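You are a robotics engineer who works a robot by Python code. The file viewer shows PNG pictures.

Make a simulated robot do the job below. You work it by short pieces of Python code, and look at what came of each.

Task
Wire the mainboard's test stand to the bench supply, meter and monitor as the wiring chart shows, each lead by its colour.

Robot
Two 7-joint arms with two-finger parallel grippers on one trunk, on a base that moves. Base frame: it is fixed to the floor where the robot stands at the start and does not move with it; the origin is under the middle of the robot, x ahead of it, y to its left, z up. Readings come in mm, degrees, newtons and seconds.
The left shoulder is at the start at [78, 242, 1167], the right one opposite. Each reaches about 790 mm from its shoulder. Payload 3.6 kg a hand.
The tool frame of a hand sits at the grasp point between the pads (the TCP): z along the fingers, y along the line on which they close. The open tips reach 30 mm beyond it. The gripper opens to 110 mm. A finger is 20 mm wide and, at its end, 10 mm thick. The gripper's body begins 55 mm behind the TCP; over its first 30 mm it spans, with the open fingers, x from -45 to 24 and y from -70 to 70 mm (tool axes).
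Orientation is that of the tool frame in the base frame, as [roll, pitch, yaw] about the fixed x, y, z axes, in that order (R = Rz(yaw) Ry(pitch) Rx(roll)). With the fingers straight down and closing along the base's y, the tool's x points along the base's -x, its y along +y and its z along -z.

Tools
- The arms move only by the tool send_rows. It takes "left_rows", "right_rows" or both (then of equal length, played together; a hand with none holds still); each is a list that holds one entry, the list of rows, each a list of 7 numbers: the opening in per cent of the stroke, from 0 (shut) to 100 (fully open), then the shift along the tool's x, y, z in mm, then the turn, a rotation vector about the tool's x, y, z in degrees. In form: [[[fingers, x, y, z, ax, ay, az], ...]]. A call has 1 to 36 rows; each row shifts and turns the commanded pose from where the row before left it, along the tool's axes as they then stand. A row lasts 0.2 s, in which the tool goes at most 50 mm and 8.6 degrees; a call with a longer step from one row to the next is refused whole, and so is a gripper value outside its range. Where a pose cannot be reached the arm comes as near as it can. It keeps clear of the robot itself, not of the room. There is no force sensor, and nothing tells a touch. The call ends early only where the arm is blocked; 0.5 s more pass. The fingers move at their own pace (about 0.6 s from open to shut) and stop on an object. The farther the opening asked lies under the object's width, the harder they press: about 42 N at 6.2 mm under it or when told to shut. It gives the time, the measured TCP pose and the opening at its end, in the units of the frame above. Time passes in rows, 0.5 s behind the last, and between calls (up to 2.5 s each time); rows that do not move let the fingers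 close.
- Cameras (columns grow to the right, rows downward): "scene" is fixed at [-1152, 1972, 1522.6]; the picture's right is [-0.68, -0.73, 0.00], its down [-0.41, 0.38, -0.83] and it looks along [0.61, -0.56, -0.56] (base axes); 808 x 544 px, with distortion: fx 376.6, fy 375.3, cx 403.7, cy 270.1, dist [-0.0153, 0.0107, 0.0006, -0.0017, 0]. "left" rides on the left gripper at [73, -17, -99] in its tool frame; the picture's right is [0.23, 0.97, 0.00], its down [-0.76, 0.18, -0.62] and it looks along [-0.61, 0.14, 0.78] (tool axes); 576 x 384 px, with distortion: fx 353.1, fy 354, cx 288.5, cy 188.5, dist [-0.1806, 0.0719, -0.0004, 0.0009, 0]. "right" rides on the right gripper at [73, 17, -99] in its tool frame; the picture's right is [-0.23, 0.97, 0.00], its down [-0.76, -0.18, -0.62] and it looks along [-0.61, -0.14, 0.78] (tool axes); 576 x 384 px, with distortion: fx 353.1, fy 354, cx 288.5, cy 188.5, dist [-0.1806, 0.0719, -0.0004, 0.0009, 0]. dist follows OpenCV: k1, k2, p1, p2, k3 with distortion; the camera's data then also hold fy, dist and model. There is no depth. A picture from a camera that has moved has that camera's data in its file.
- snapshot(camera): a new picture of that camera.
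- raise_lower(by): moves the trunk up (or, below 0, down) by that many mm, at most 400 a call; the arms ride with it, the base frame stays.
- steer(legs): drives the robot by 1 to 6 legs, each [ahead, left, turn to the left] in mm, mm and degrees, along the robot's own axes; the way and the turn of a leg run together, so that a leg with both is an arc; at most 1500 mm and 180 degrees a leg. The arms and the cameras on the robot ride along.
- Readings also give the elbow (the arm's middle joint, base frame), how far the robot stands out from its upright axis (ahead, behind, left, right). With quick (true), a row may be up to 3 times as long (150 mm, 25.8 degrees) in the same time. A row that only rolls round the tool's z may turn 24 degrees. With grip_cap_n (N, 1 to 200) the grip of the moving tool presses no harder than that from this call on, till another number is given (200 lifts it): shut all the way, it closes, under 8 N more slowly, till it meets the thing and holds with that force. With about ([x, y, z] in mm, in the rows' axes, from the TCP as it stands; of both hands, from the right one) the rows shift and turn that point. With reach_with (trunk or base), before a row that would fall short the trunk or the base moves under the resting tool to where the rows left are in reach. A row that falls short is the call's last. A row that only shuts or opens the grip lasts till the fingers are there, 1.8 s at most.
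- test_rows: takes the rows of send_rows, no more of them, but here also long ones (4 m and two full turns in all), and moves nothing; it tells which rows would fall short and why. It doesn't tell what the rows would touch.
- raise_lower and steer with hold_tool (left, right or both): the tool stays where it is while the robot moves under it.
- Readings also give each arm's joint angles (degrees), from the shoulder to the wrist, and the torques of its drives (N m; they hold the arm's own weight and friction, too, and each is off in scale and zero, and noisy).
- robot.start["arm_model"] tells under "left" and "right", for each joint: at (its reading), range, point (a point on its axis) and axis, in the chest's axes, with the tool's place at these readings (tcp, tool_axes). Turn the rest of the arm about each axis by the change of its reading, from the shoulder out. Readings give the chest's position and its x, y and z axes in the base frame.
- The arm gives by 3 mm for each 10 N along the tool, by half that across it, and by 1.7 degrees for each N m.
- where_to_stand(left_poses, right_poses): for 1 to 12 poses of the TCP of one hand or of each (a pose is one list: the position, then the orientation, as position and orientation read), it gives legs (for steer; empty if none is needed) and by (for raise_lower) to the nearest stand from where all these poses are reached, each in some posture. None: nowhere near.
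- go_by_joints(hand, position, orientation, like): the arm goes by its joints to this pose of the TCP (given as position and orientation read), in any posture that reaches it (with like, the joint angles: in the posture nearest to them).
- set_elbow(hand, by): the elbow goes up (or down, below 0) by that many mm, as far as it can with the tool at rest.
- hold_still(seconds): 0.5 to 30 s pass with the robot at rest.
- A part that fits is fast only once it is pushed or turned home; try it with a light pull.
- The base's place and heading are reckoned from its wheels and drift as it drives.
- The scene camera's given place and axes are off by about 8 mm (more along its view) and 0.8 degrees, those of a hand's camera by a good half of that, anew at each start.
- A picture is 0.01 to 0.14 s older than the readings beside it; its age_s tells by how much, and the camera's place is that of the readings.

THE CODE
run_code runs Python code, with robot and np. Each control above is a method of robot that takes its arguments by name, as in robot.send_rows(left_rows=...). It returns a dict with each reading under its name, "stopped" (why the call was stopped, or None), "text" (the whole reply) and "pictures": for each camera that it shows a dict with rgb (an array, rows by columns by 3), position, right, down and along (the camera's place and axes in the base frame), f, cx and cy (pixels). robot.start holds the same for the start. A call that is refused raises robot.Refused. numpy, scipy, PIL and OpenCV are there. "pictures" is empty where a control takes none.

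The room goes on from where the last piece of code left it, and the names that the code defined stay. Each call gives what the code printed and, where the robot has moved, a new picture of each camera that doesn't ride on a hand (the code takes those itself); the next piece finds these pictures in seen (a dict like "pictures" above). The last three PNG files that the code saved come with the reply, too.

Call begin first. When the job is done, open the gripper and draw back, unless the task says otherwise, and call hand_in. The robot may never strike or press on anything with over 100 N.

Request:
begin()

```text
The code runs in /workdir/runs/start0.
time: 0.0
left_position: [348.3, 8.4, 1184.7]
left_orientation: [180.0, 0.1, -180.0]
left_grip_width: 109.9
left_joint angles: [141.0, 15.2, -94.4, 104.8, 163.9, -105.4, 120.3]
left_joint torques: [8.64, 3.51, 5.91, -2.18, -0.11, -0.03, -0.1]
left_elbow: [314.3, 295.3, 1370.5]
right_position: [193.3, -477.5, 1133.5]
right_orientation: [179.9, 0.0, -179.9]
right_grip_width: 110.1
right_joint angles: [110.8, 1.1, 60.3, 130.5, 14.1, 130.6, -5.5]
right_joint torques: [10.64, 0.09, -6.01, -3.5, -0.02, -0.09, 0.12]
right_elbow: [381.2, -274.3, 1242.7]
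trunk travel left (down, up): [-283.0, 480.0]
robot x, y, heading: [0.5, -1.0, -0.1]
stands out: [454.0, 270.0, 347.0, 547.0]
chest position: [59.6, -0.2, 1169.9]
chest axes: [[0.9866, 0.0, -0.1633], [0.0, 1.0, 0.0001], [0.1633, -0.0001, 0.9866]]
at 0 s; pictures: scene
```

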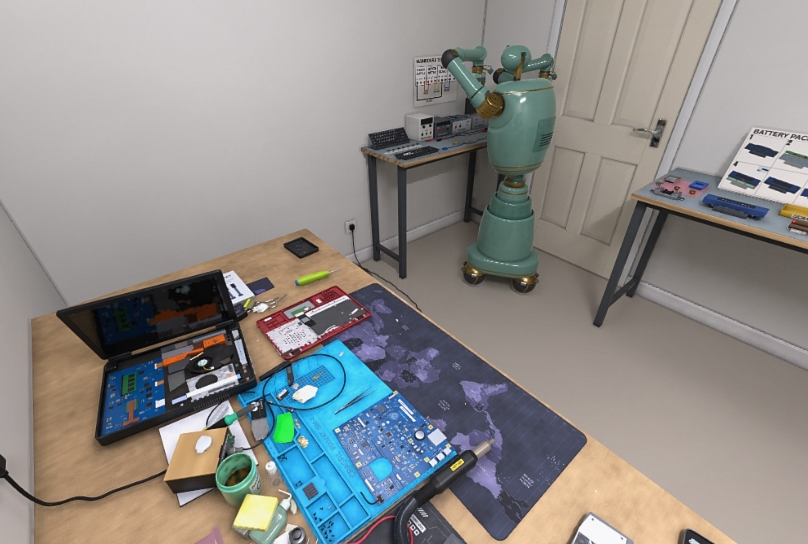

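```python
from PIL import Image
import json
print(robot.start.keys())
print(robot.start['arm_model'])
for c in ['left','right']:
    r=robot.snapshot(camera=c)
    p=r['pictures'][c]
    print({k:v for k,v in p.items() if k!='rgb'})
    Image.fromarray(p['rgb']).resize((1152,768),Image.LANCZOS).save(c+'.png')
s=robot.start['pictures']['scene']['rgb']
Image.fromarray(s[30:230,340:600]).resize((1300,1000),Image.LANCZOS).save('s.png')
```

```text
dict_keys(['stopped', 'text', 'time', 'left_position', 'left_orientation', 'left_grip_width', 'left_joint angles', 'left_joint torques', 'left_elbow', 'right_position', 'right_orientation', 'right_grip_width', 'right_joint angles', 'right_joint torques', 'right_elbow', 'trunk travel left (down, up)', 'robot x, y, heading', 'stands out', 'chest position', 'chest axes', 'pictures', 'arm_model'])
{'left': {'at': [141.01, 15.17, -94.38, 104.81, 163.86, -105.39, 120.26], 'range': [[-66.0, 170.0], [-23.0, 147.0], [-147.0, 147.0], [2.0, 144.0], [-164.0, 164.0], [-164.0, 164.0], [-172.0, 172.0]], 'point': [[19.4, 173.8, 0.2], [19.4, 241.9, 0.2], [76.2, 266.4, 70.4], [215.3, 295.5, 238.8], [239.7, 203.8, 257.3], [251.6, 8.5, 249.0], [260.6, 8.5, 194.8]], 'axis': [[0.0, -1.0, 0.0001], [-0.7776, 0.0001, 0.6288], [-0.6069, -0.2618, -0.7504], [0.7627, 0.0737, -0.6425], [-0.061, 0.9973, 0.042], [-0.8199, 0.4358, 0.3713], [-0.1634, -0.0002, 0.9866]], 'slides': [False, False, False, False, False, False, False], 'tcp': [282.6, 8.5, 61.6], 'tool_axes': [[-0.9866, -0.0007, -0.1633], [-0.0007, 1.0, 0.0001], [0.1634, 0.0002, -0.9866]]}, 'right': {'at': [110.77, 1.11, 60.32, 130.47, 14.12, 130.62, -5.53], 'range': [[-66.0, 170.0], [-23.0, 147.0], [-147.0, 147.0], [2.0, 144.0], [-164.0, 164.0], [-164.0, 164.0], [-172.0, 172.0]], 'point': [[19.4, -173.5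, 0.2], [19.4, -241.6, 0.2], [106.9, -243.4, 33.4], [305.4, -272.9, 124.3], [253.2, -349.5, 151.6], [105.8, -476.5, 174.6], [114.8, -476.5, 120.3]], 'axis': [[0.0, -1.0, 0.0001], [0.355, -0.0001, -0.9349], [0.9347, -0.0194, 0.355], [0.2994, -0.4952, -0.8155], [-0.7524, -0.6481, 0.1173], [-0.0009, -0.8623, -0.5064], [0.1632, -0.0008, -0.9866]], 'slides': [False, False, False, False, False, False, False], 'tcp': [136.8, -476.6, -12.8], 'tool_axes': [[-0.9866, 0.0001, -0.1632], [0.0002, 1.0, -0.0008], [0.1632, -0.0008, -0.9866]]}}
{'position': array([ 275.4,   -8.5, 1282.1]), 'right': array([-0.2279,  0.9737,  0.0017]), 'down': array([0.7617, 0.1772, 0.6233]), 'along': array([ 0.6067,  0.1434, -0.782 ]), 'f': 353.1, 'cx': 288.5, 'cy': 188.5, 'fy': 354.0, 'dist': array([-0.1806,  0.0719, -0.0004,  0.0009,  0.    ]), 'model': 'radial', 'age_s': 0.103}
{'position': array([ 120.3, -460. , 1232. ]), 'right': array([ 0.2269,  0.9739, -0.002 ]), 'down': array([ 0.7615, -0.1762,  0.6238]), 'along': array([ 0.6071, -0.1431, -0.7816]), 'f': 353.1, 'cx': 288.5, 'cy': 188.5, 'fy': 354.0, 'dist': array([-0.1806,  0.0719, -0.0004,  0.0009,  0.    ]), 'model': 'radial', 'age_s': 0.09}
at 0 s; pictures: left.png, right.png, s.png
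```

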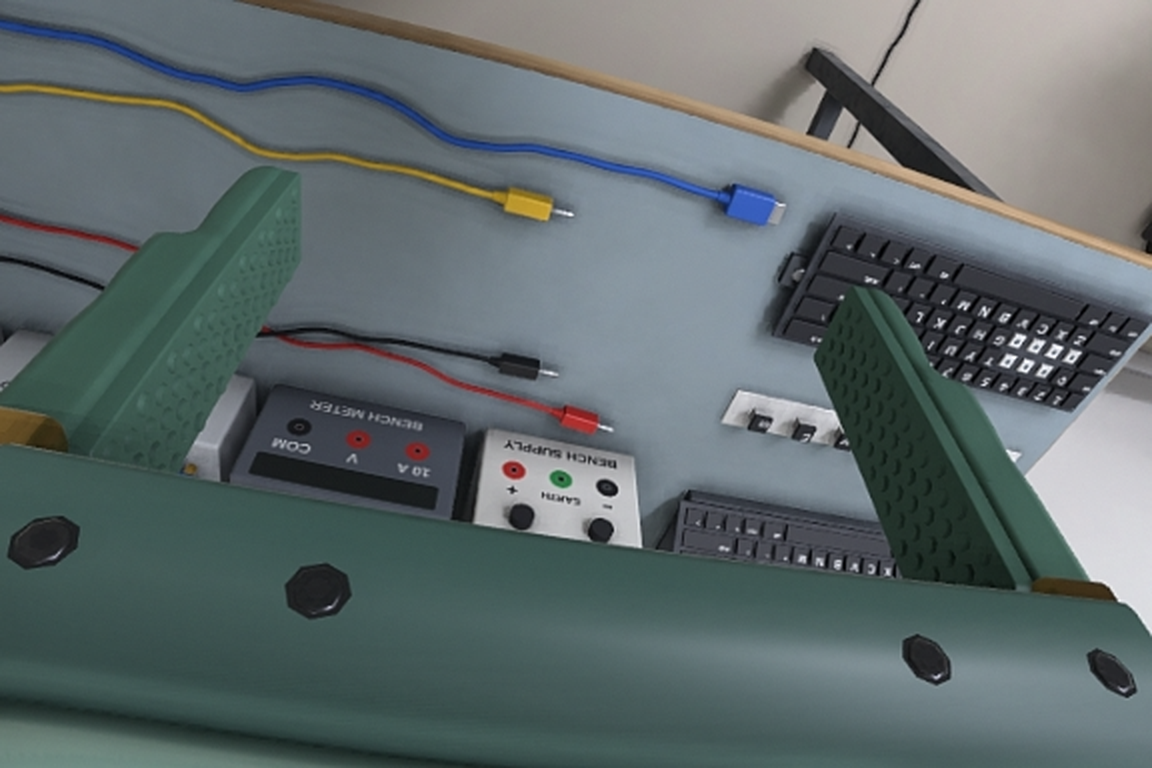

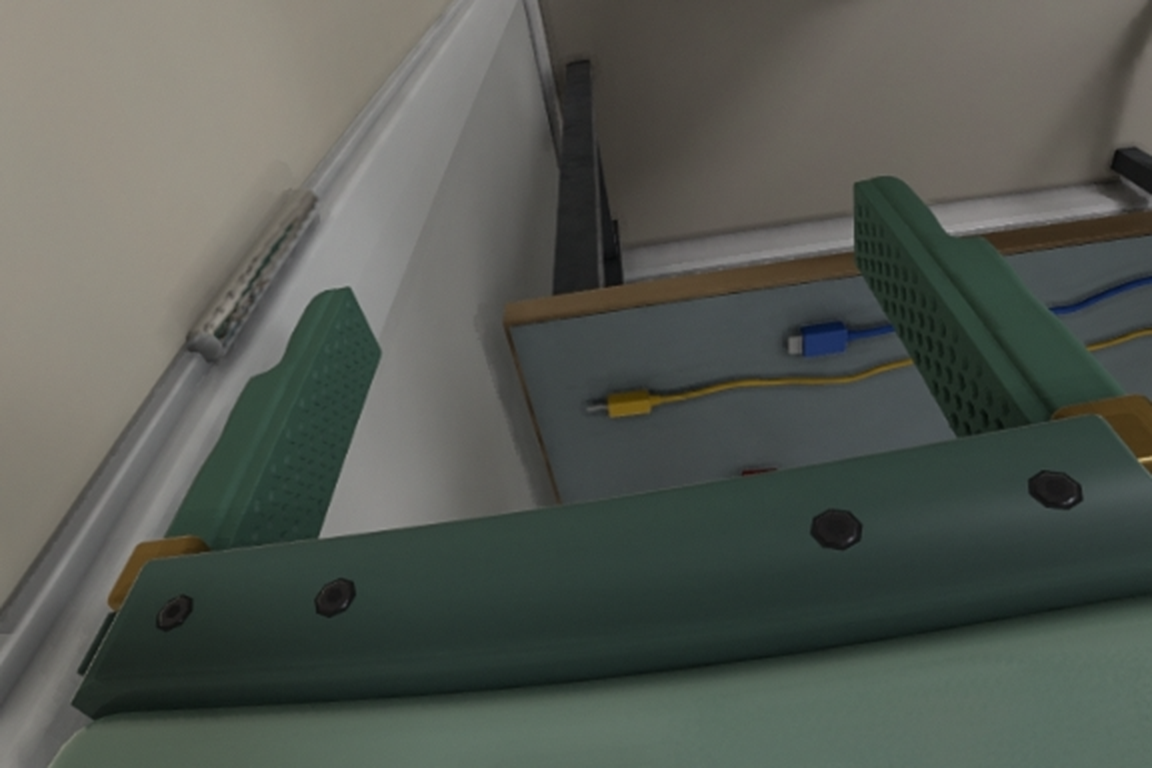

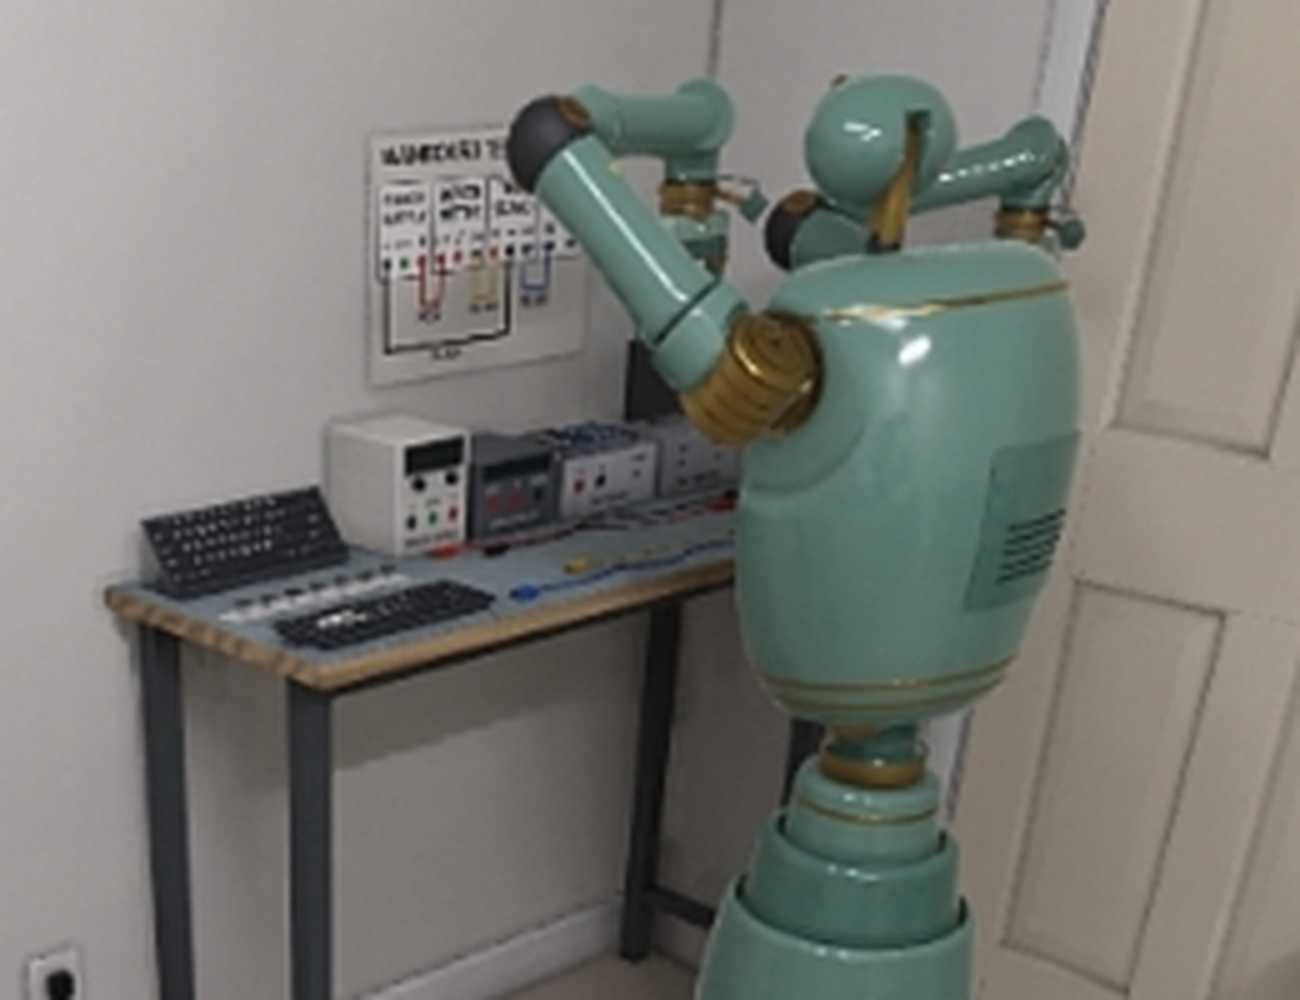

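```python
import cv2
from scipy.spatial.transform import Rotation as Rot
from scipy.optimize import least_squares
np.set_printoptions(precision=1,suppress=True,linewidth=150)
ST={'last':robot.start}
def upd(r):
    if 'left_position' in r: ST['last']=r
    if r.get('stopped'): print('STOPPED:',r['stopped'])
    return r
def RofO(o): return Rot.from_euler('xyz',o,degrees=True).as_matrix()
def OofR(R): return Rot.from_matrix(R).as_euler('xyz',degrees=True)
def pose(h):
    r=ST['last']; return np.array(r[h+'_position'],float),RofO(r[h+'_orientation'])
def Kd(p):
    return np.array([[p['f'],0,p['cx']],[0,p.get('fy',p['f']),p['cy']],[0,0,1]]),np.array(p['dist'],float)
def Rc(p):
    M=np.array([p['right'],p['down'],p['along']],float).T
    u,_,vt=np.linalg.svd(M); return u@vt
def ray(p,uv):
    K,d=Kd(p)
    x=cv2.undistortPointsIter(np.array([[uv]],float),K,d,None,None,(3,100,1e-9))[0,0]
    v=Rc(p)@np.array([x[0],x[1],1]); return np.array(p['position'],float),v/np.linalg.norm(v)
def onplane(p,uv,ax,val):
    o,v=ray(p,uv); return o+v*(val-o[ax])/v[ax]
def proj(p,X):
    K,d=Kd(p); X=np.atleast_2d(np.array(X,float)); Y=(X-p['position'])@Rc(p)
    return cv2.projectPoints(Y,np.zeros(3),np.zeros(3),K,d)[0][:,0]
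def tri(obs):
    A=np.zeros((3,3));b=np.zeros(3)
    rs=[ray(p,uv) for p,uv in obs]
    for o,v in rs:
        M=np.eye(3)-np.outer(v,v);A+=M;b+=M@o
    X=np.linalg.solve(A,b)
    return X,np.array([np.linalg.norm(np.cross(X-o,v)) for o,v in rs])
P={}
def snap(c,name,save=True):
    r=robot.snapshot(camera=c); upd(r); p=r['pictures'][c]; p['hand']=c
    if c!='scene': p['tool']=pose(c)
    P[name]=p
    if save: Image.fromarray(p['rgb']).resize((1152,768),Image.LANCZOS).save(name+'.png')
    return p
L0=snap('left','L0',False);R0=snap('right','R0',False);S0=robot.start['pictures']['scene']
print(robot.snapshot(camera='left').keys())
def sc(u,v): return (340+u/5-.4,30+v/5-.4)
print(tri([(L0,(750/2,203/2)),(S0,sc(525,593))]))
print(tri([(L0,(528/2,203/2)),(S0,sc(577,566))]))
print(tri([(L0,(580/2,418/2)),(S0,sc(446,551))]))
print(tri([(L0,(513/2,470/2)),(S0,sc(453,513))]))
print(tri([(L0,(607/2,487/2)),(S0,sc(412,522))]))
```

```text
dict_keys(['stopped', 'text', 'taken', 'pictures'])
(array([440.8, 150.4, 840.1]), array([3.9, 3.9]))
(array([478. ,   4.9, 838.9]), array([2.4, 2.4]))
(array([649.6,  80.7, 842.5]), array([7.1, 7.1]))
(array([684.2,  33.1, 879.2]), array([7.6, 7.6]))
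(array([684.7, 111.8, 880.6]), array([7.7, 7.7]))
at 0 s; pictures: none, as the robot has not moved
```

```python
GR={'left':100,'right':100}
def mkrows(p0,R0,p1,R1,g,step=30,astep=7,n=None):
    rv=Rot.from_matrix(R0.T@R1).as_rotvec()
    d=np.array(p1,float)-p0
    if n is None: n=max(1,int(np.ceil(max(np.linalg.norm(d)/step,np.degrees(np.linalg.norm(rv))/astep))))
    rows=[];R=R0
    for i in range(n):
        rows.append([float(g)]+[float(x) for x in R.T@d/n]+[float(x) for x in np.degrees(rv)/n])
        R=R@Rot.from_rotvec(rv/n).as_matrix()
    return rows
def path(h,wps,g=None,step=30,astep=7,start=None):
    p,R=pose(h) if start is None else start
    g=GR[h] if g is None else g
    rows=[]
    for p1,R1 in wps:
        p1=np.array(p1,float); R1=R if R1 is None else R1
        rows+=mkrows(p,R,p1,R1,g,step,astep); p,R=p1,R1
    return rows
def show(h):
    r=ST['last'];print(h,'t',r['time'],'pos',r[h+'_position'],'ori',r[h+'_orientation'],'w',r[h+'_grip_width'],'q',r[h+'_joint angles'],'elb',r[h+'_elbow'])
def send(h,rows,**kw):
    for i in range(0,len(rows),36):
        r=upd(robot.send_rows(**{h+'_rows':[rows[i:i+36]]},**kw))
        if r.get('stopped'): break
    GR[h]=rows[-1][0]
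    return r
def move(h,wps,g=None,step=30,astep=7,quiet=False,**kw):
    r=send(h,path(h,wps,g,step,astep),**kw)
    if not quiet: show(h)
    return r
def test(h,wps):
    r=robot.test_rows(**{h+'_rows':[path(h,wps,step=200,astep=45)]}); print(r['text']); return r
def Rt(yaw=0,tilt=0,roll=0):
    # fingers down, tilted forward by tilt toward heading yaw; camera behind
    return Rot.from_euler('z',yaw,degrees=True).as_matrix()@Rot.from_euler('x',roll,degrees=True).as_matrix()@Rot.from_euler('y',-tilt,degrees=True).as_matrix()@np.diag([-1.,1,-1])
print(Rt(0,30))
for x in [850,900]:
    print([onplane(S0,sc(*uv),0,x) for uv in [(368,130),(370,387),(582,352),(105,595)]])
test('left',[([480,0,1250],Rt(0,45))])
print(robot.test_rows(left_rows=[path('left',[([480,0,1250],Rt(0,45))])]).keys())
```

```text
[[-0.9  0.   0.5]
 [ 0.   1.   0. ]
 [-0.5  0.  -0.9]]
[array([ 850. ,   35.2, 1325.7]), array([ 850. ,   26.1, 1012.4]), array([ 850. , -423.4, 1007.5]), array([850. , 501.3, 817.2])]
[array([ 900. ,  -13.2, 1320.7]), array([900. , -22.5, 999.7]), array([ 900. , -483.2,  994.6]), array([900. , 464.5, 799.6])]
every row is in reach
dict_keys(['stopped', 'text', 'every row is in reach', 'pictures'])
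at 0 s; pictures: scene
```

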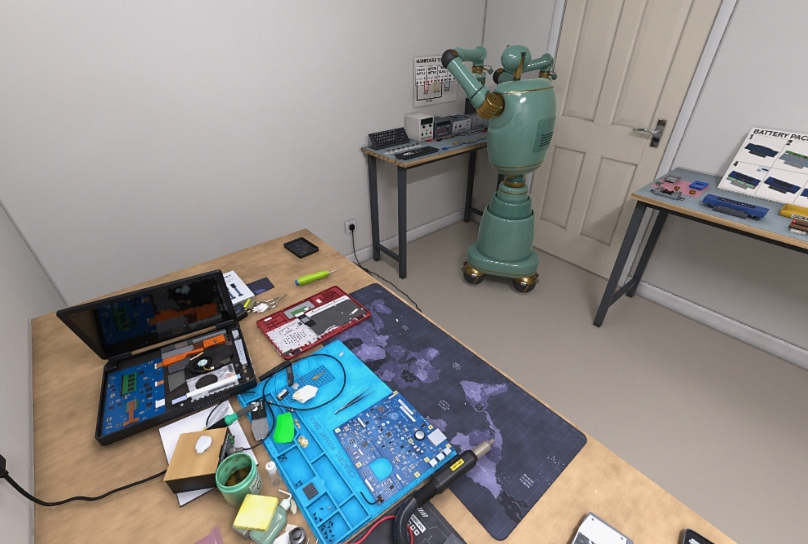

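```python
def view(name,crop=None,scale=2,flip=True,fn=None):
    im=Image.fromarray(P[name]['rgb'])
    if flip: im=im.rotate(180)
    if crop: im=im.crop(crop)
    im=im.resize((int(im.width*scale),int(im.height*scale)),Image.LANCZOS)
    im.save((fn or name)+'.png')
def F(u,v,s=2,o=(0,0)):
    # coords in flipped, scaled picture -> raw pixel
    return (575-(o[0]+(u+.5)/s-.5),383-(o[1]+(v+.5)/s-.5))
def look(h,name):
    p=snap(h,name,False); view(name); return p
move('left',[([480,-80,1230],Rt(-15,50))])
look('left','L1')
```

```text
left t 2.2 pos [480.3, -81.4, 1229.1] ori [179.9, 49.9, 164.8] w 109.9 q [135.4, 6.1, -90.9, 100.7, 104.4, -94.2, 113.1] elb [331.7, 244.9, 1351.7]
at 2 s; pictures: scene, L1.png
```

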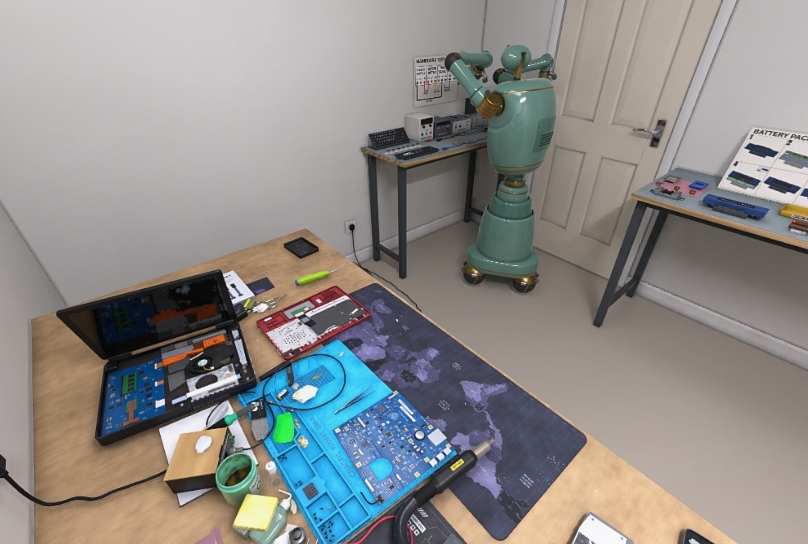

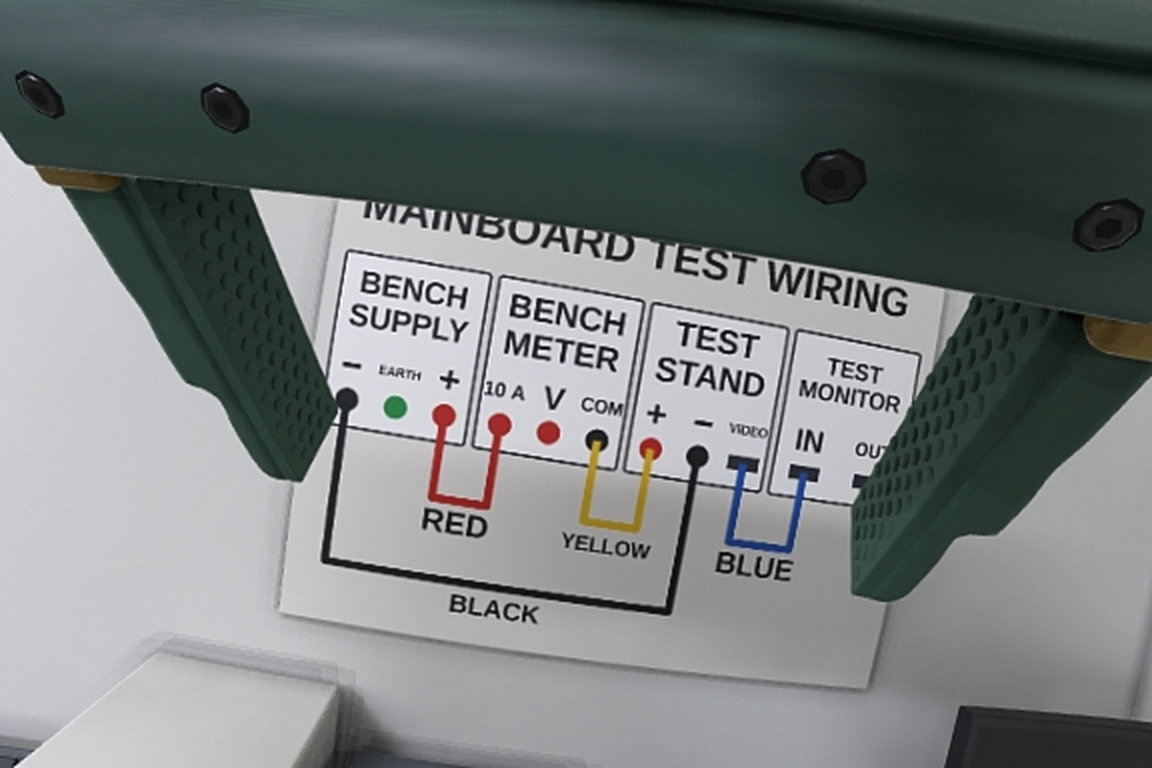

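```python
move('left',[([480,-100,1130],Rt(-15,10))])
look('left','L2')
move('left',[([470,-230,1130],Rt(-20,10))])
look('left','L3')
```

```text
left t 4.0 pos [479.2, -100.2, 1129.1] ori [-179.7, 10.0, 165.1] w 109.9 q [123.9, -5.1, -93.6, 72.7, 139.5, -105.2, 95.7] elb [360.9, 184.7, 1296.0]
left t 5.3 pos [475.2, -183.9, 1130.4] ori [-180.0, 10.1, 162.0] w 109.9 q [123.1, -23.5, -90.4, 47.9, 140.5, -111.1, 90.1] elb [333.3, 91.5, 1272.8]
at 5 s; pictures: scene, L2.png, L3.png
```

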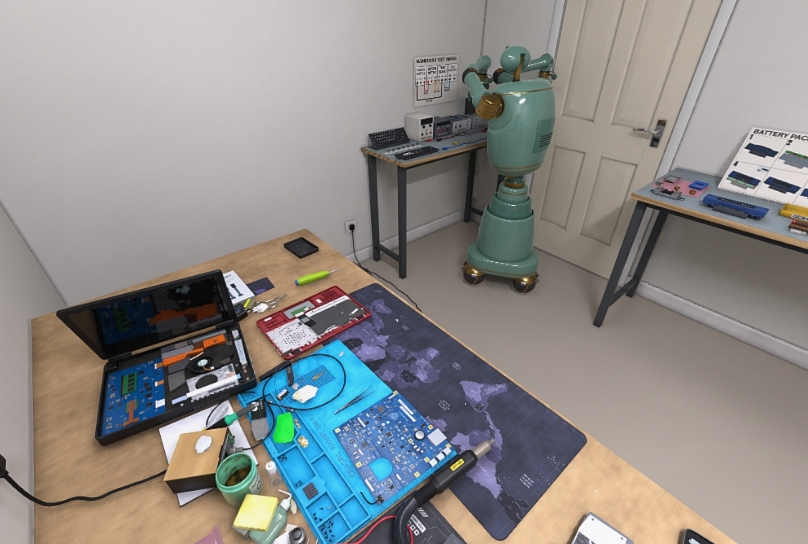

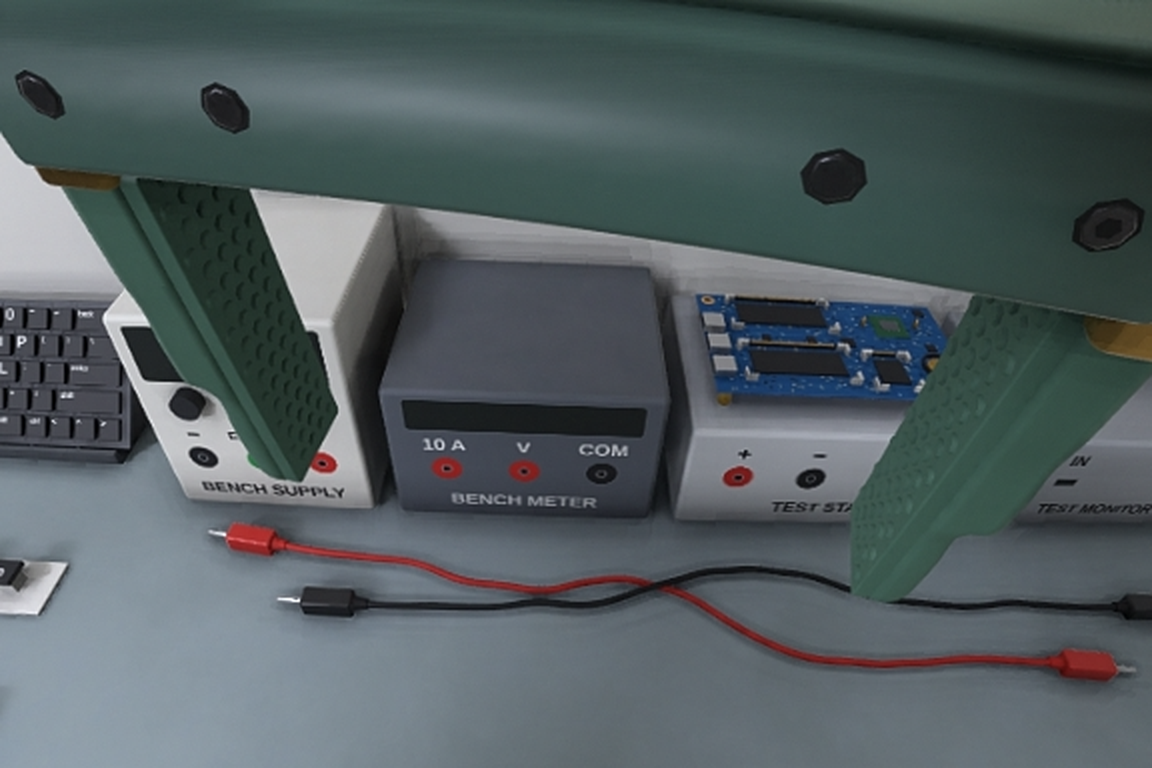

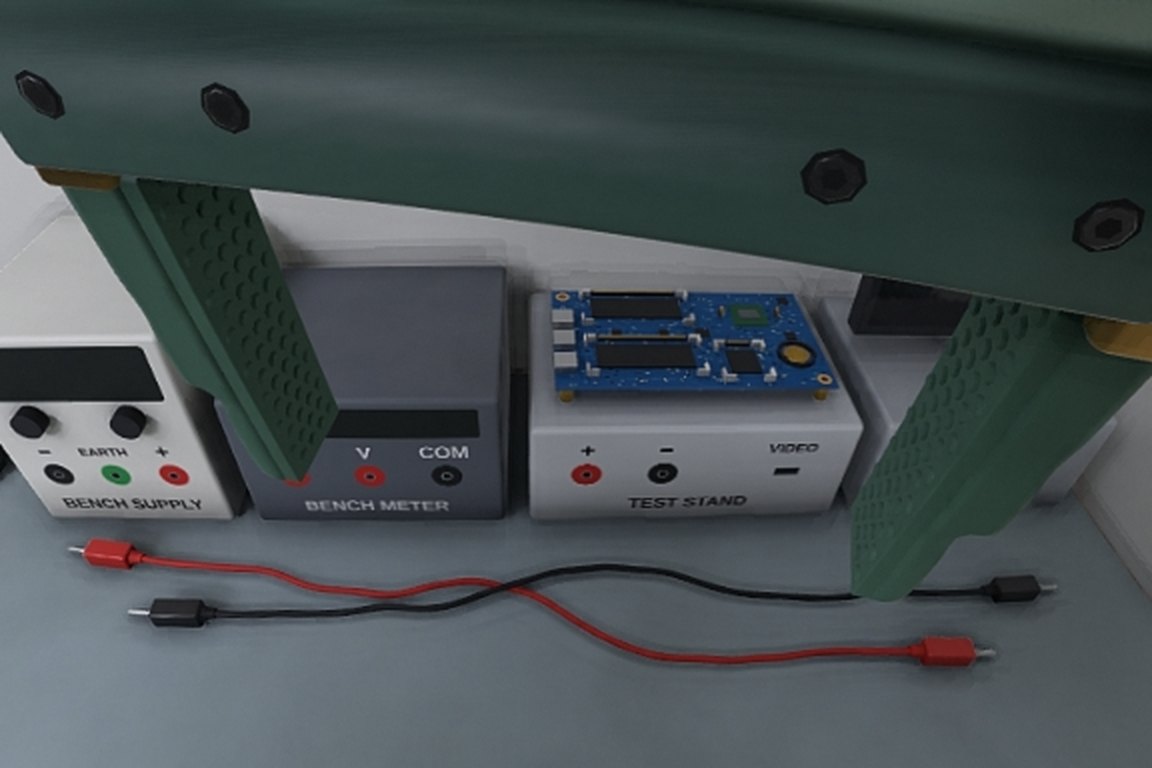

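```python
print(ST['last']['text'])
move('left',[([420,-120,1150],Rt(-15,-10))])
look('left','L4')
test('right',[([400,-380,1130],Rt(10,10))])
```

```text
time: 5.3
left_position: [475.2, -183.9, 1130.4]
left_orientation: [-180.0, 10.1, 162.0]
left_grip_width: 109.9
left_joint angles: [123.1, -23.5, -90.4, 47.9, 140.5, -111.1, 90.1]
left_joint torques: [10.46, 6.98, 4.89, -0.63, -0.28, 0.1, -0.12]
left_elbow: [333.3, 91.5, 1272.8]
left hand out of reach, approached as far as the arm can: row 4 (row 4: joint 2 at its end (1 is at the shoulder); short by 20.0 mm and 1.0 degrees)
right_position: [193.5, -477.0, 1134.0]
right_orientation: [-180.0, 0.0, -179.9]
right_grip_width: 110.1
right_joint angles: [111.9, 1.2, 59.7, 130.0, 13.3, 130.6, -5.5]
right_joint torques: [10.06, -0.41, -5.65, -3.33, 0.07, -0.11, 0.13]
right_elbow: [381.2, -274.3, 1242.7]
left joints allow a turn about the tool's z of: [260.0, -20.0]
trunk travel left (down, up): [-283.0, 480.0]
robot x, y, heading: [0.6, -0.9, -0.1]
stands out: [512.0, 270.0, 312.0, 547.0]
chest position: [61.3, -0.5, 1164.2]
chest axes: [[0.9859, 0.0001, -0.1676], [-0.0002, 1.0, -0.0003], [0.1676, 0.0003, 0.9859]]
left t 6.4 pos [419.3, -123.2, 1150.9] ori [-179.8, -8.9, 165.0] w 109.9 q [118.4, -15.1, -76.9, 58.3, 165.0, -141.7, 119.8] elb [360.7, 132.7, 1254.0]
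every row is in reach
at 6 s; pictures: scene, L4.png
```

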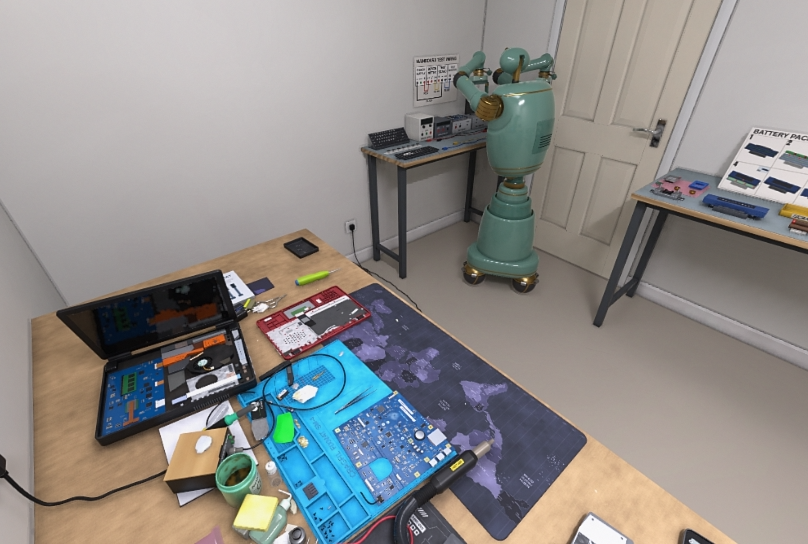

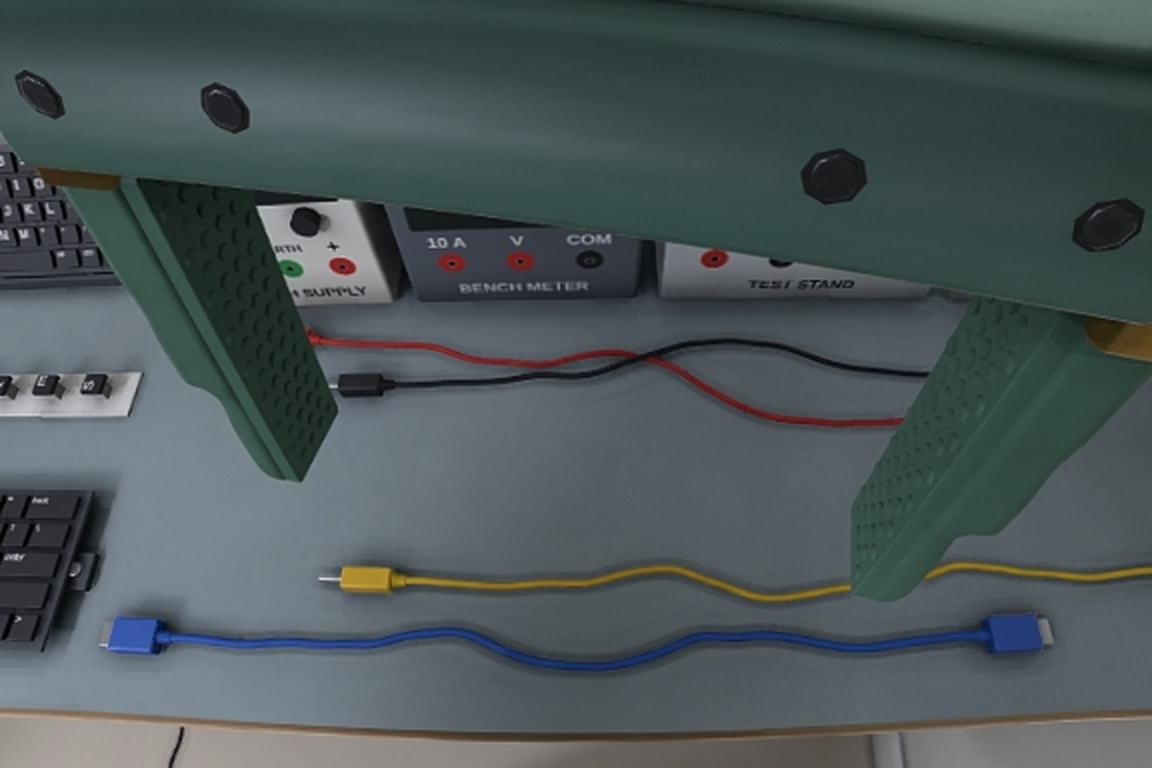

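```python
def upd(r):
    if 'left_position' in r: ST['last']=r
    if r.get('stopped'): print('STOPPED:',r['stopped'])
    for l in r.get('text','').split('\n'):
        k=l.split(':')[0]
        if k in ('time','taken','trunk travel left (down, up)','robot x, y, heading','stands out','chest position','chest axes') or k.startswith('left_') or k.startswith('right_') or 'joints allow' in k: continue
        if l.strip(): print('  !',l)
    return r
move('left',[([480,100,1130],Rt(-15,10))])
look('left','L5')
move('right',[([400,-400,1130],Rt(10,10)),([480,-330,1110],Rt(10,10))])
look('right','R1')
move('right',[([420,-330,1130],Rt(10,-10))])
look('right','R2')
```

```text
left t 9.2 pos [481.3, 102.9, 1127.8] ori [179.8, 9.8, 165.0] w 109.9 q [106.7, 28.2, -70.2, 102.4, 143.1, -135.3, 110.0] elb [363.2, 365.2, 1207.9]
right t 13.1 pos [478.4, -327.7, 1110.4] ori [-179.9, 9.9, -170.3] w 110.1 q [156.3, -23.7, 137.8, 108.2, 32.6, 71.8, 94.8] elb [258.7, -133.8, 1396.3]
right t 14.8 pos [418.5, -330.8, 1131.4] ori [-179.8, -9.9, -169.8] w 110.1 q [158.0, -24.1, 138.6, 105.4, 6.0, 88.0, 99.1] elb [250.3, -133.2, 1400.8]
at 15 s; pictures: scene, L5.png, R1.png, R2.png
```

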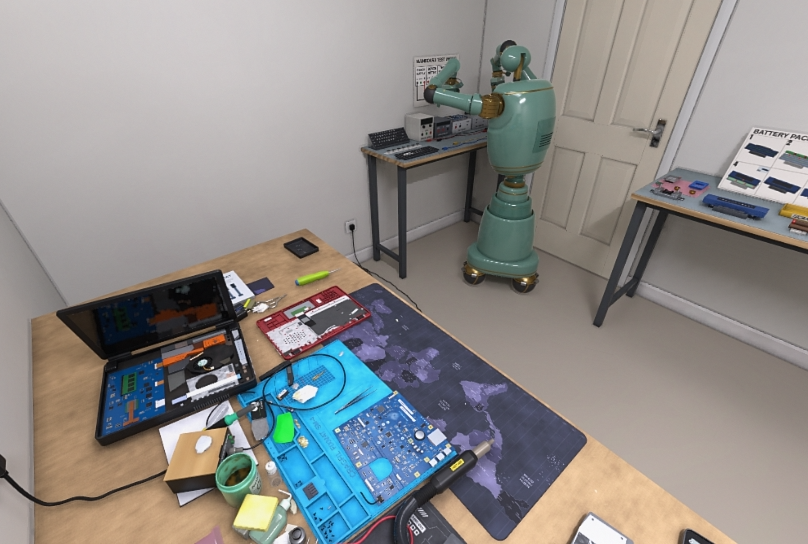

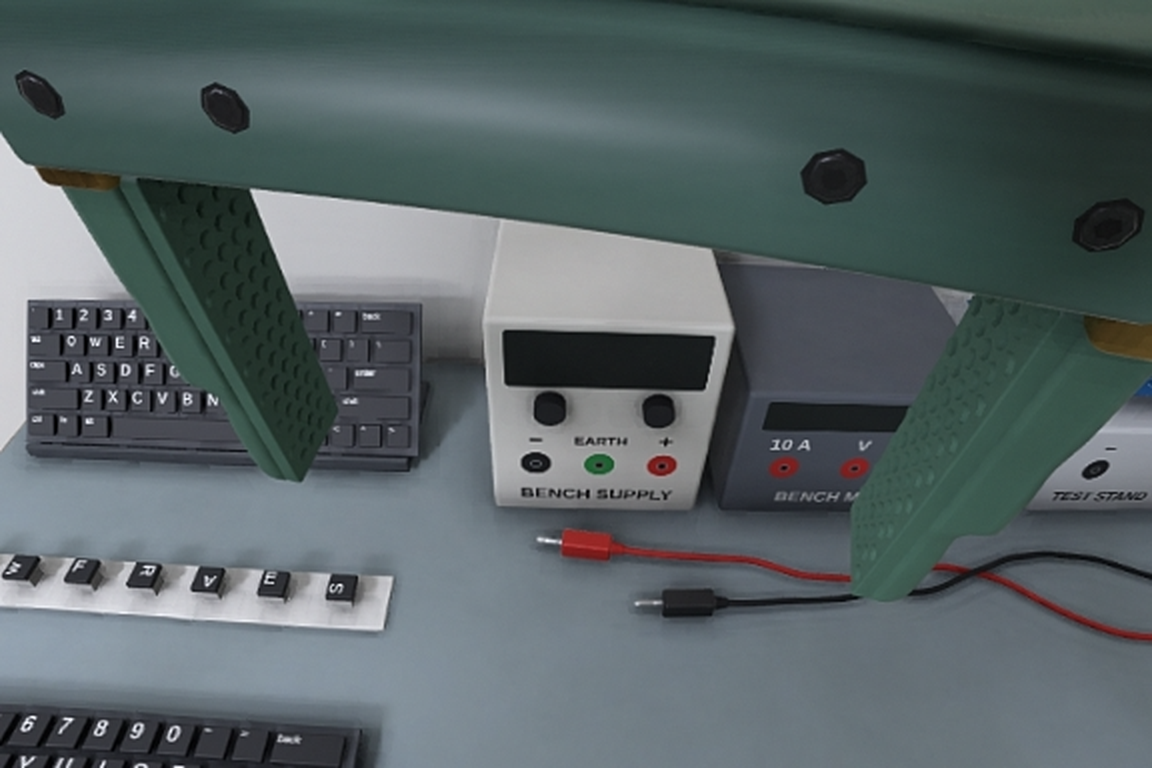

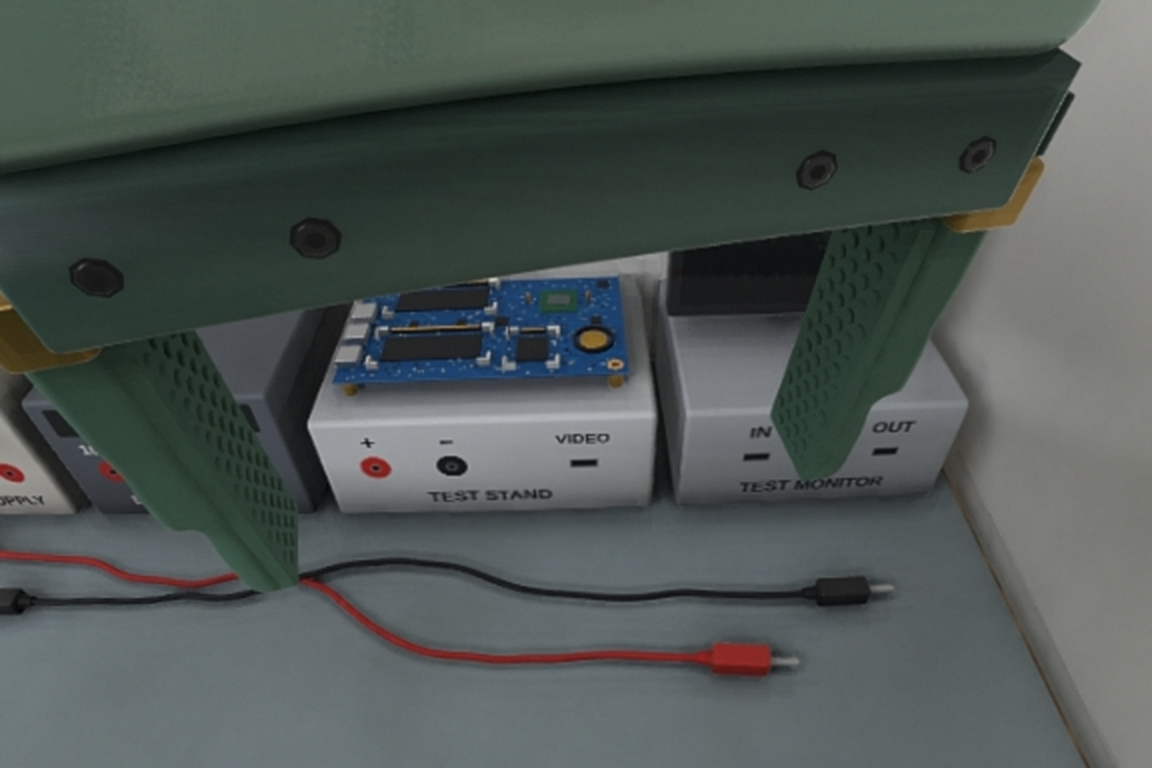

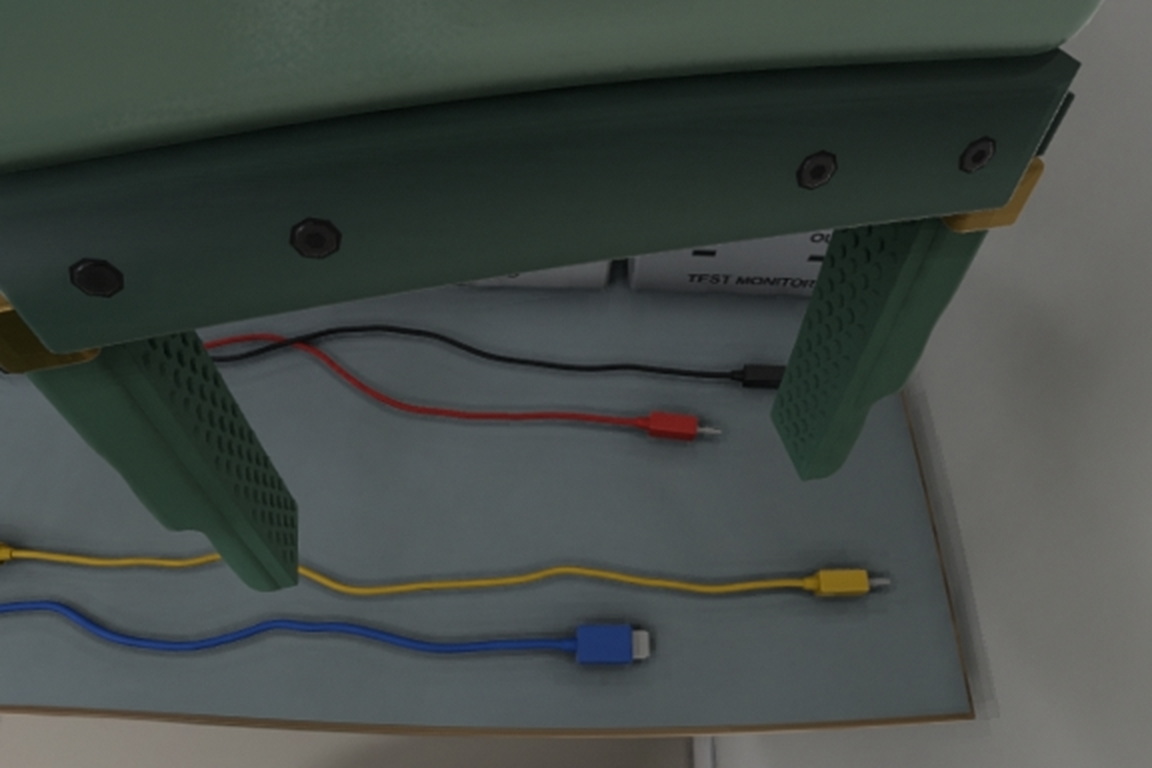

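```python
P['L0']=L0;P['R0']=R0
def U(u,v): return ((u+.5)/2-.5,(v+.5)/2-.5)
OBS={
's-':{'L0':U(607,487),'L2':F(203,457),'L3':F(58,474),'L5':F(536,463)},
'sE':{'L0':U(560,479),'L3':F(116,475),'L5':F(598,464),'L4':F(290,268)},
's+':{'L0':U(513,470),'L2':F(322,463),'L3':F(173,475),'L5':F(662,466),'L4':F(342,266),'R1':F(10,473)},
'mA':{'L0':U(417,451),'L2':F(446,468),'L5':F(784,468),'L4':F(452,263)},
'mV':{'L0':U(358,439),'L2':F(524,471),'L3':F(369,476),'L4':F(520,261)},
'mC':{'L0':U(299,427),'L2':F(601,473),'L3':F(446,475),'L4':F(589,259)},
't+':{'L2':F(737,476),'L3':F(586,474),'L4':F(713,258),'R1':F(375,467)},
't-':{'L2':F(810,478),'L3':F(662,473),'L5':F(1096,469),'R1':F(451,466)},
'tV':{'L3':F(786,471),'R1':F(583,463)},
'IN':{'L2':F(1066,483),'R1':F(756,456),'R2':F(704,253)},
'rL':{'L0':U(612,430),'L2':F(209,533),'L3':F(69,550),'L5':F(537,540)},
'kL':{'L0':U(558,374),'L2':F(278,600),'L3':F(129,612),'L5':F(635,604)},
'yL':{'L0':U(574,214),'L4':F(319,578)},
'bL':{'L0':U(783,213),'L4':F(102,635)},
'rR':{'L2':F(1137,670),'L3':F(995,654),'R1':F(800,662),'R2':F(721,431)},
'kR':{'L3':F(1057,587),'R1':F(893,589)},
'yR':{'R0':U(587,408),'R2':F(890,581)},
'bR':{'R0':U(787,346),'R2':F(650,645),'L4':F(1052,632)},
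'corner':{'R0':U(505,325),'R2':F(974,717)},
}
X={}
for k,o in OBS.items():
    X[k],e=tri([(P[n],uv) for n,uv in o.items()]);print(k,X[k],e)
print(onplane(P['R1'],F(1093,767),2,835),onplane(P['R1'],F(945,475),2,835))
print(onplane(P['R0'],U(556,130),2,0),onplane(P['R0'],U(530,20),2,0),onplane(P['R0'],U(640,248),2,0))
```

```text
s- [676.  109.7 897.6] [0.9 0.3 1.5 0.8]
sE [674.6  72.  897.4] [1.4 1.8 1.1 1.2]
s+ [674.8  34.1 895.5] [1.5 0.  1.6 1.2 2.  1.9]
mA [668.9 -41.9 899.1] [1.  0.4 0.4 1.5]
mV [667.3 -87.9 898.2] [1.6 0.8 1.  0.9]
mC [ 666.3 -133.7  897.9] [1.5 0.7 0.8 0.8]
t+ [ 659.3 -215.6  901.3] [1.4 0.8 0.3 0.9]
t- [ 657.6 -260.4  901.7] [0.9 1.3 1.7 2.1]
tV [ 645.1 -333.6  909.8] [1. 1.]
IN [ 642.2 -430.1  908.9] [1.7 1.9 1.4]
rL [648.3 108.7 858.4] [2.  0.3 2.3 0.6]
kL [602.9  53.1 857.7] [1.6 0.6 1.4 0.4]
yL [468.3  34.6 863.5] [1.3 1.3]
bL [433.8 165.4 866.7] [1.4 1.4]
rR [ 534.4 -431.6  876.8] [0.7 1.7 1.5 1.5]
kR [ 561.1 -482.9  890.9] [0.3 0.3]
yR [ 447.4 -530.4  848.6] [0.6 0.6]
bR [ 415.  -386.1  862.2] [2.2 5.7 4.1]
corner [ 367.8 -567.9  842.9] [0.4 0.4]
[ 480.9 -576.9  835. ] [ 675.4 -582.3  835. ]
[ 522.6 -595.6    0. ] [ 329.2 -591.7    0. ] [ 789.5 -492.8    0. ]
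at 15 s; pictures: none, as the robot has not moved
```

```python
np.set_printoptions(precision=2,suppress=True,linewidth=150)
for n,p in P.items():
    t,R=p['tool']; print(n,R.T@(p['position']-t),Rot.from_matrix(R.T@Rc(p)).as_euler('xyz',degrees=True))
AM=robot.start['arm_model']
def fk(h,q,chest=None):
    m=AM[h];R=np.eye(3);t=np.zeros(3);pts=[]
    for i in range(7):
        a=np.array(m['axis'][i]);a=a/np.linalg.norm(a);p=np.array(m['point'][i])
        pts.append(R@p+t)
        Ri=Rot.from_rotvec(a*np.radians(q[i]-m['at'][i])).as_matrix()
        t=t+R@(p-Ri@p);R=R@Ri
    tcp=R@np.array(m['tcp'])+t;T=R@np.array(m['tool_axes']).T
    if chest is None: chest=(np.array(ST['last']['chest position']),np.array(ST['last']['chest axes']).T)
    c,C=chest
    return c+C@tcp,C@T,np.array([c+C@x for x in pts])
for h in ['left','right']:
    a,b,c=fk(h,ST['last'][h+'_joint angles']);print(a,OofR(b),c);show(h)
for i in range(3):
    r=upd(robot.hold_still(seconds=0.5));show('right')
```

```text
L0 [ 72.73 -16.9  -97.53] [-38.46   0.12  76.83]
R0 [ 72.97  17.8  -98.47] [-38.61  -0.21 103.22]
L1 [ 74.13 -17.01 -99.08] [-38.48   0.07  76.81]
L2 [ 73.58 -17.1  -98.28] [-38.55  -0.1   76.93]
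L3 [ 74.17 -16.74 -97.01] [-38.61  -0.01  76.88]
L4 [ 74.19 -16.31 -98.55] [-38.46  -0.06  76.91]
L5 [  73.02  -17.28 -100.05] [-38.51   0.01  77.06]
R1 [ 75.02  17.96 -97.38] [-38.53   0.05 102.99]
R2 [ 70.8   17.39 -98.66] [-38.67  -0.09 103.13]
[ 481.32  103.59 1127.99] [179.73   9.76 164.77] [[  79.26  174.7  1163.16]
 [  79.27  242.8  1163.15]
 [ 161.48  286.59 1171.99]
 [ 365.    364.67 1204.23]
 [ 410.97  289.13 1243.31]
 [ 450.05  111.2  1315.2 ]
 [ 459.13  109.   1261.05]]
left t 14.8 pos [481.7, 103.0, 1127.4] ori [179.8, 9.8, 165.0] w 109.9 q [105.7, 27.9, -69.4, 102.4, 143.2, -136.4, 110.7] elb [365.5, 366.3, 1205.4]
[ 418.67 -329.6  1130.17] [-179.72   -9.89 -169.88] [[  79.26 -172.6  1163.19]
 [  79.27 -240.7  1163.2 ]
 [ 123.99 -202.45 1235.99]
 [ 250.97 -130.9  1401.2 ]
 [ 328.1  -187.68 1388.36]
 [ 450.7  -322.96 1317.28]
 [ 441.39 -324.89 1263.07]]
right t 14.8 pos [418.5, -330.8, 1131.4] ori [-179.8, -9.9, -169.8] w 110.1 q [158.0, -24.1, 138.6, 105.4, 6.0, 88.0, 99.1] elb [250.3, -133.2, 1400.8]
right t 15.3 pos [421.0, -331.2, 1129.8] ori [-179.8, -9.9, -169.8] w 110.1 q [157.9, -24.1, 138.6, 105.3, 6.1, 88.0, 99.1] elb [250.3, -133.2, 1400.8]
right t 15.8 pos [420.9, -331.3, 1129.8] ori [-179.8, -9.9, -169.8] w 110.1 q [157.9, -24.1, 138.6, 105.3, 6.1, 88.0, 99.1] elb [250.3, -133.2, 1400.8]
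right t 16.3 pos [421.0, -331.3, 1129.8] ori [-179.8, -9.9, -169.8] w 110.1 q [157.9, -24.1, 138.6, 105.3, 6.1, 88.0, 99.1] elb [250.3, -133.2, 1400.8]
at 16 s; pictures: scene
```

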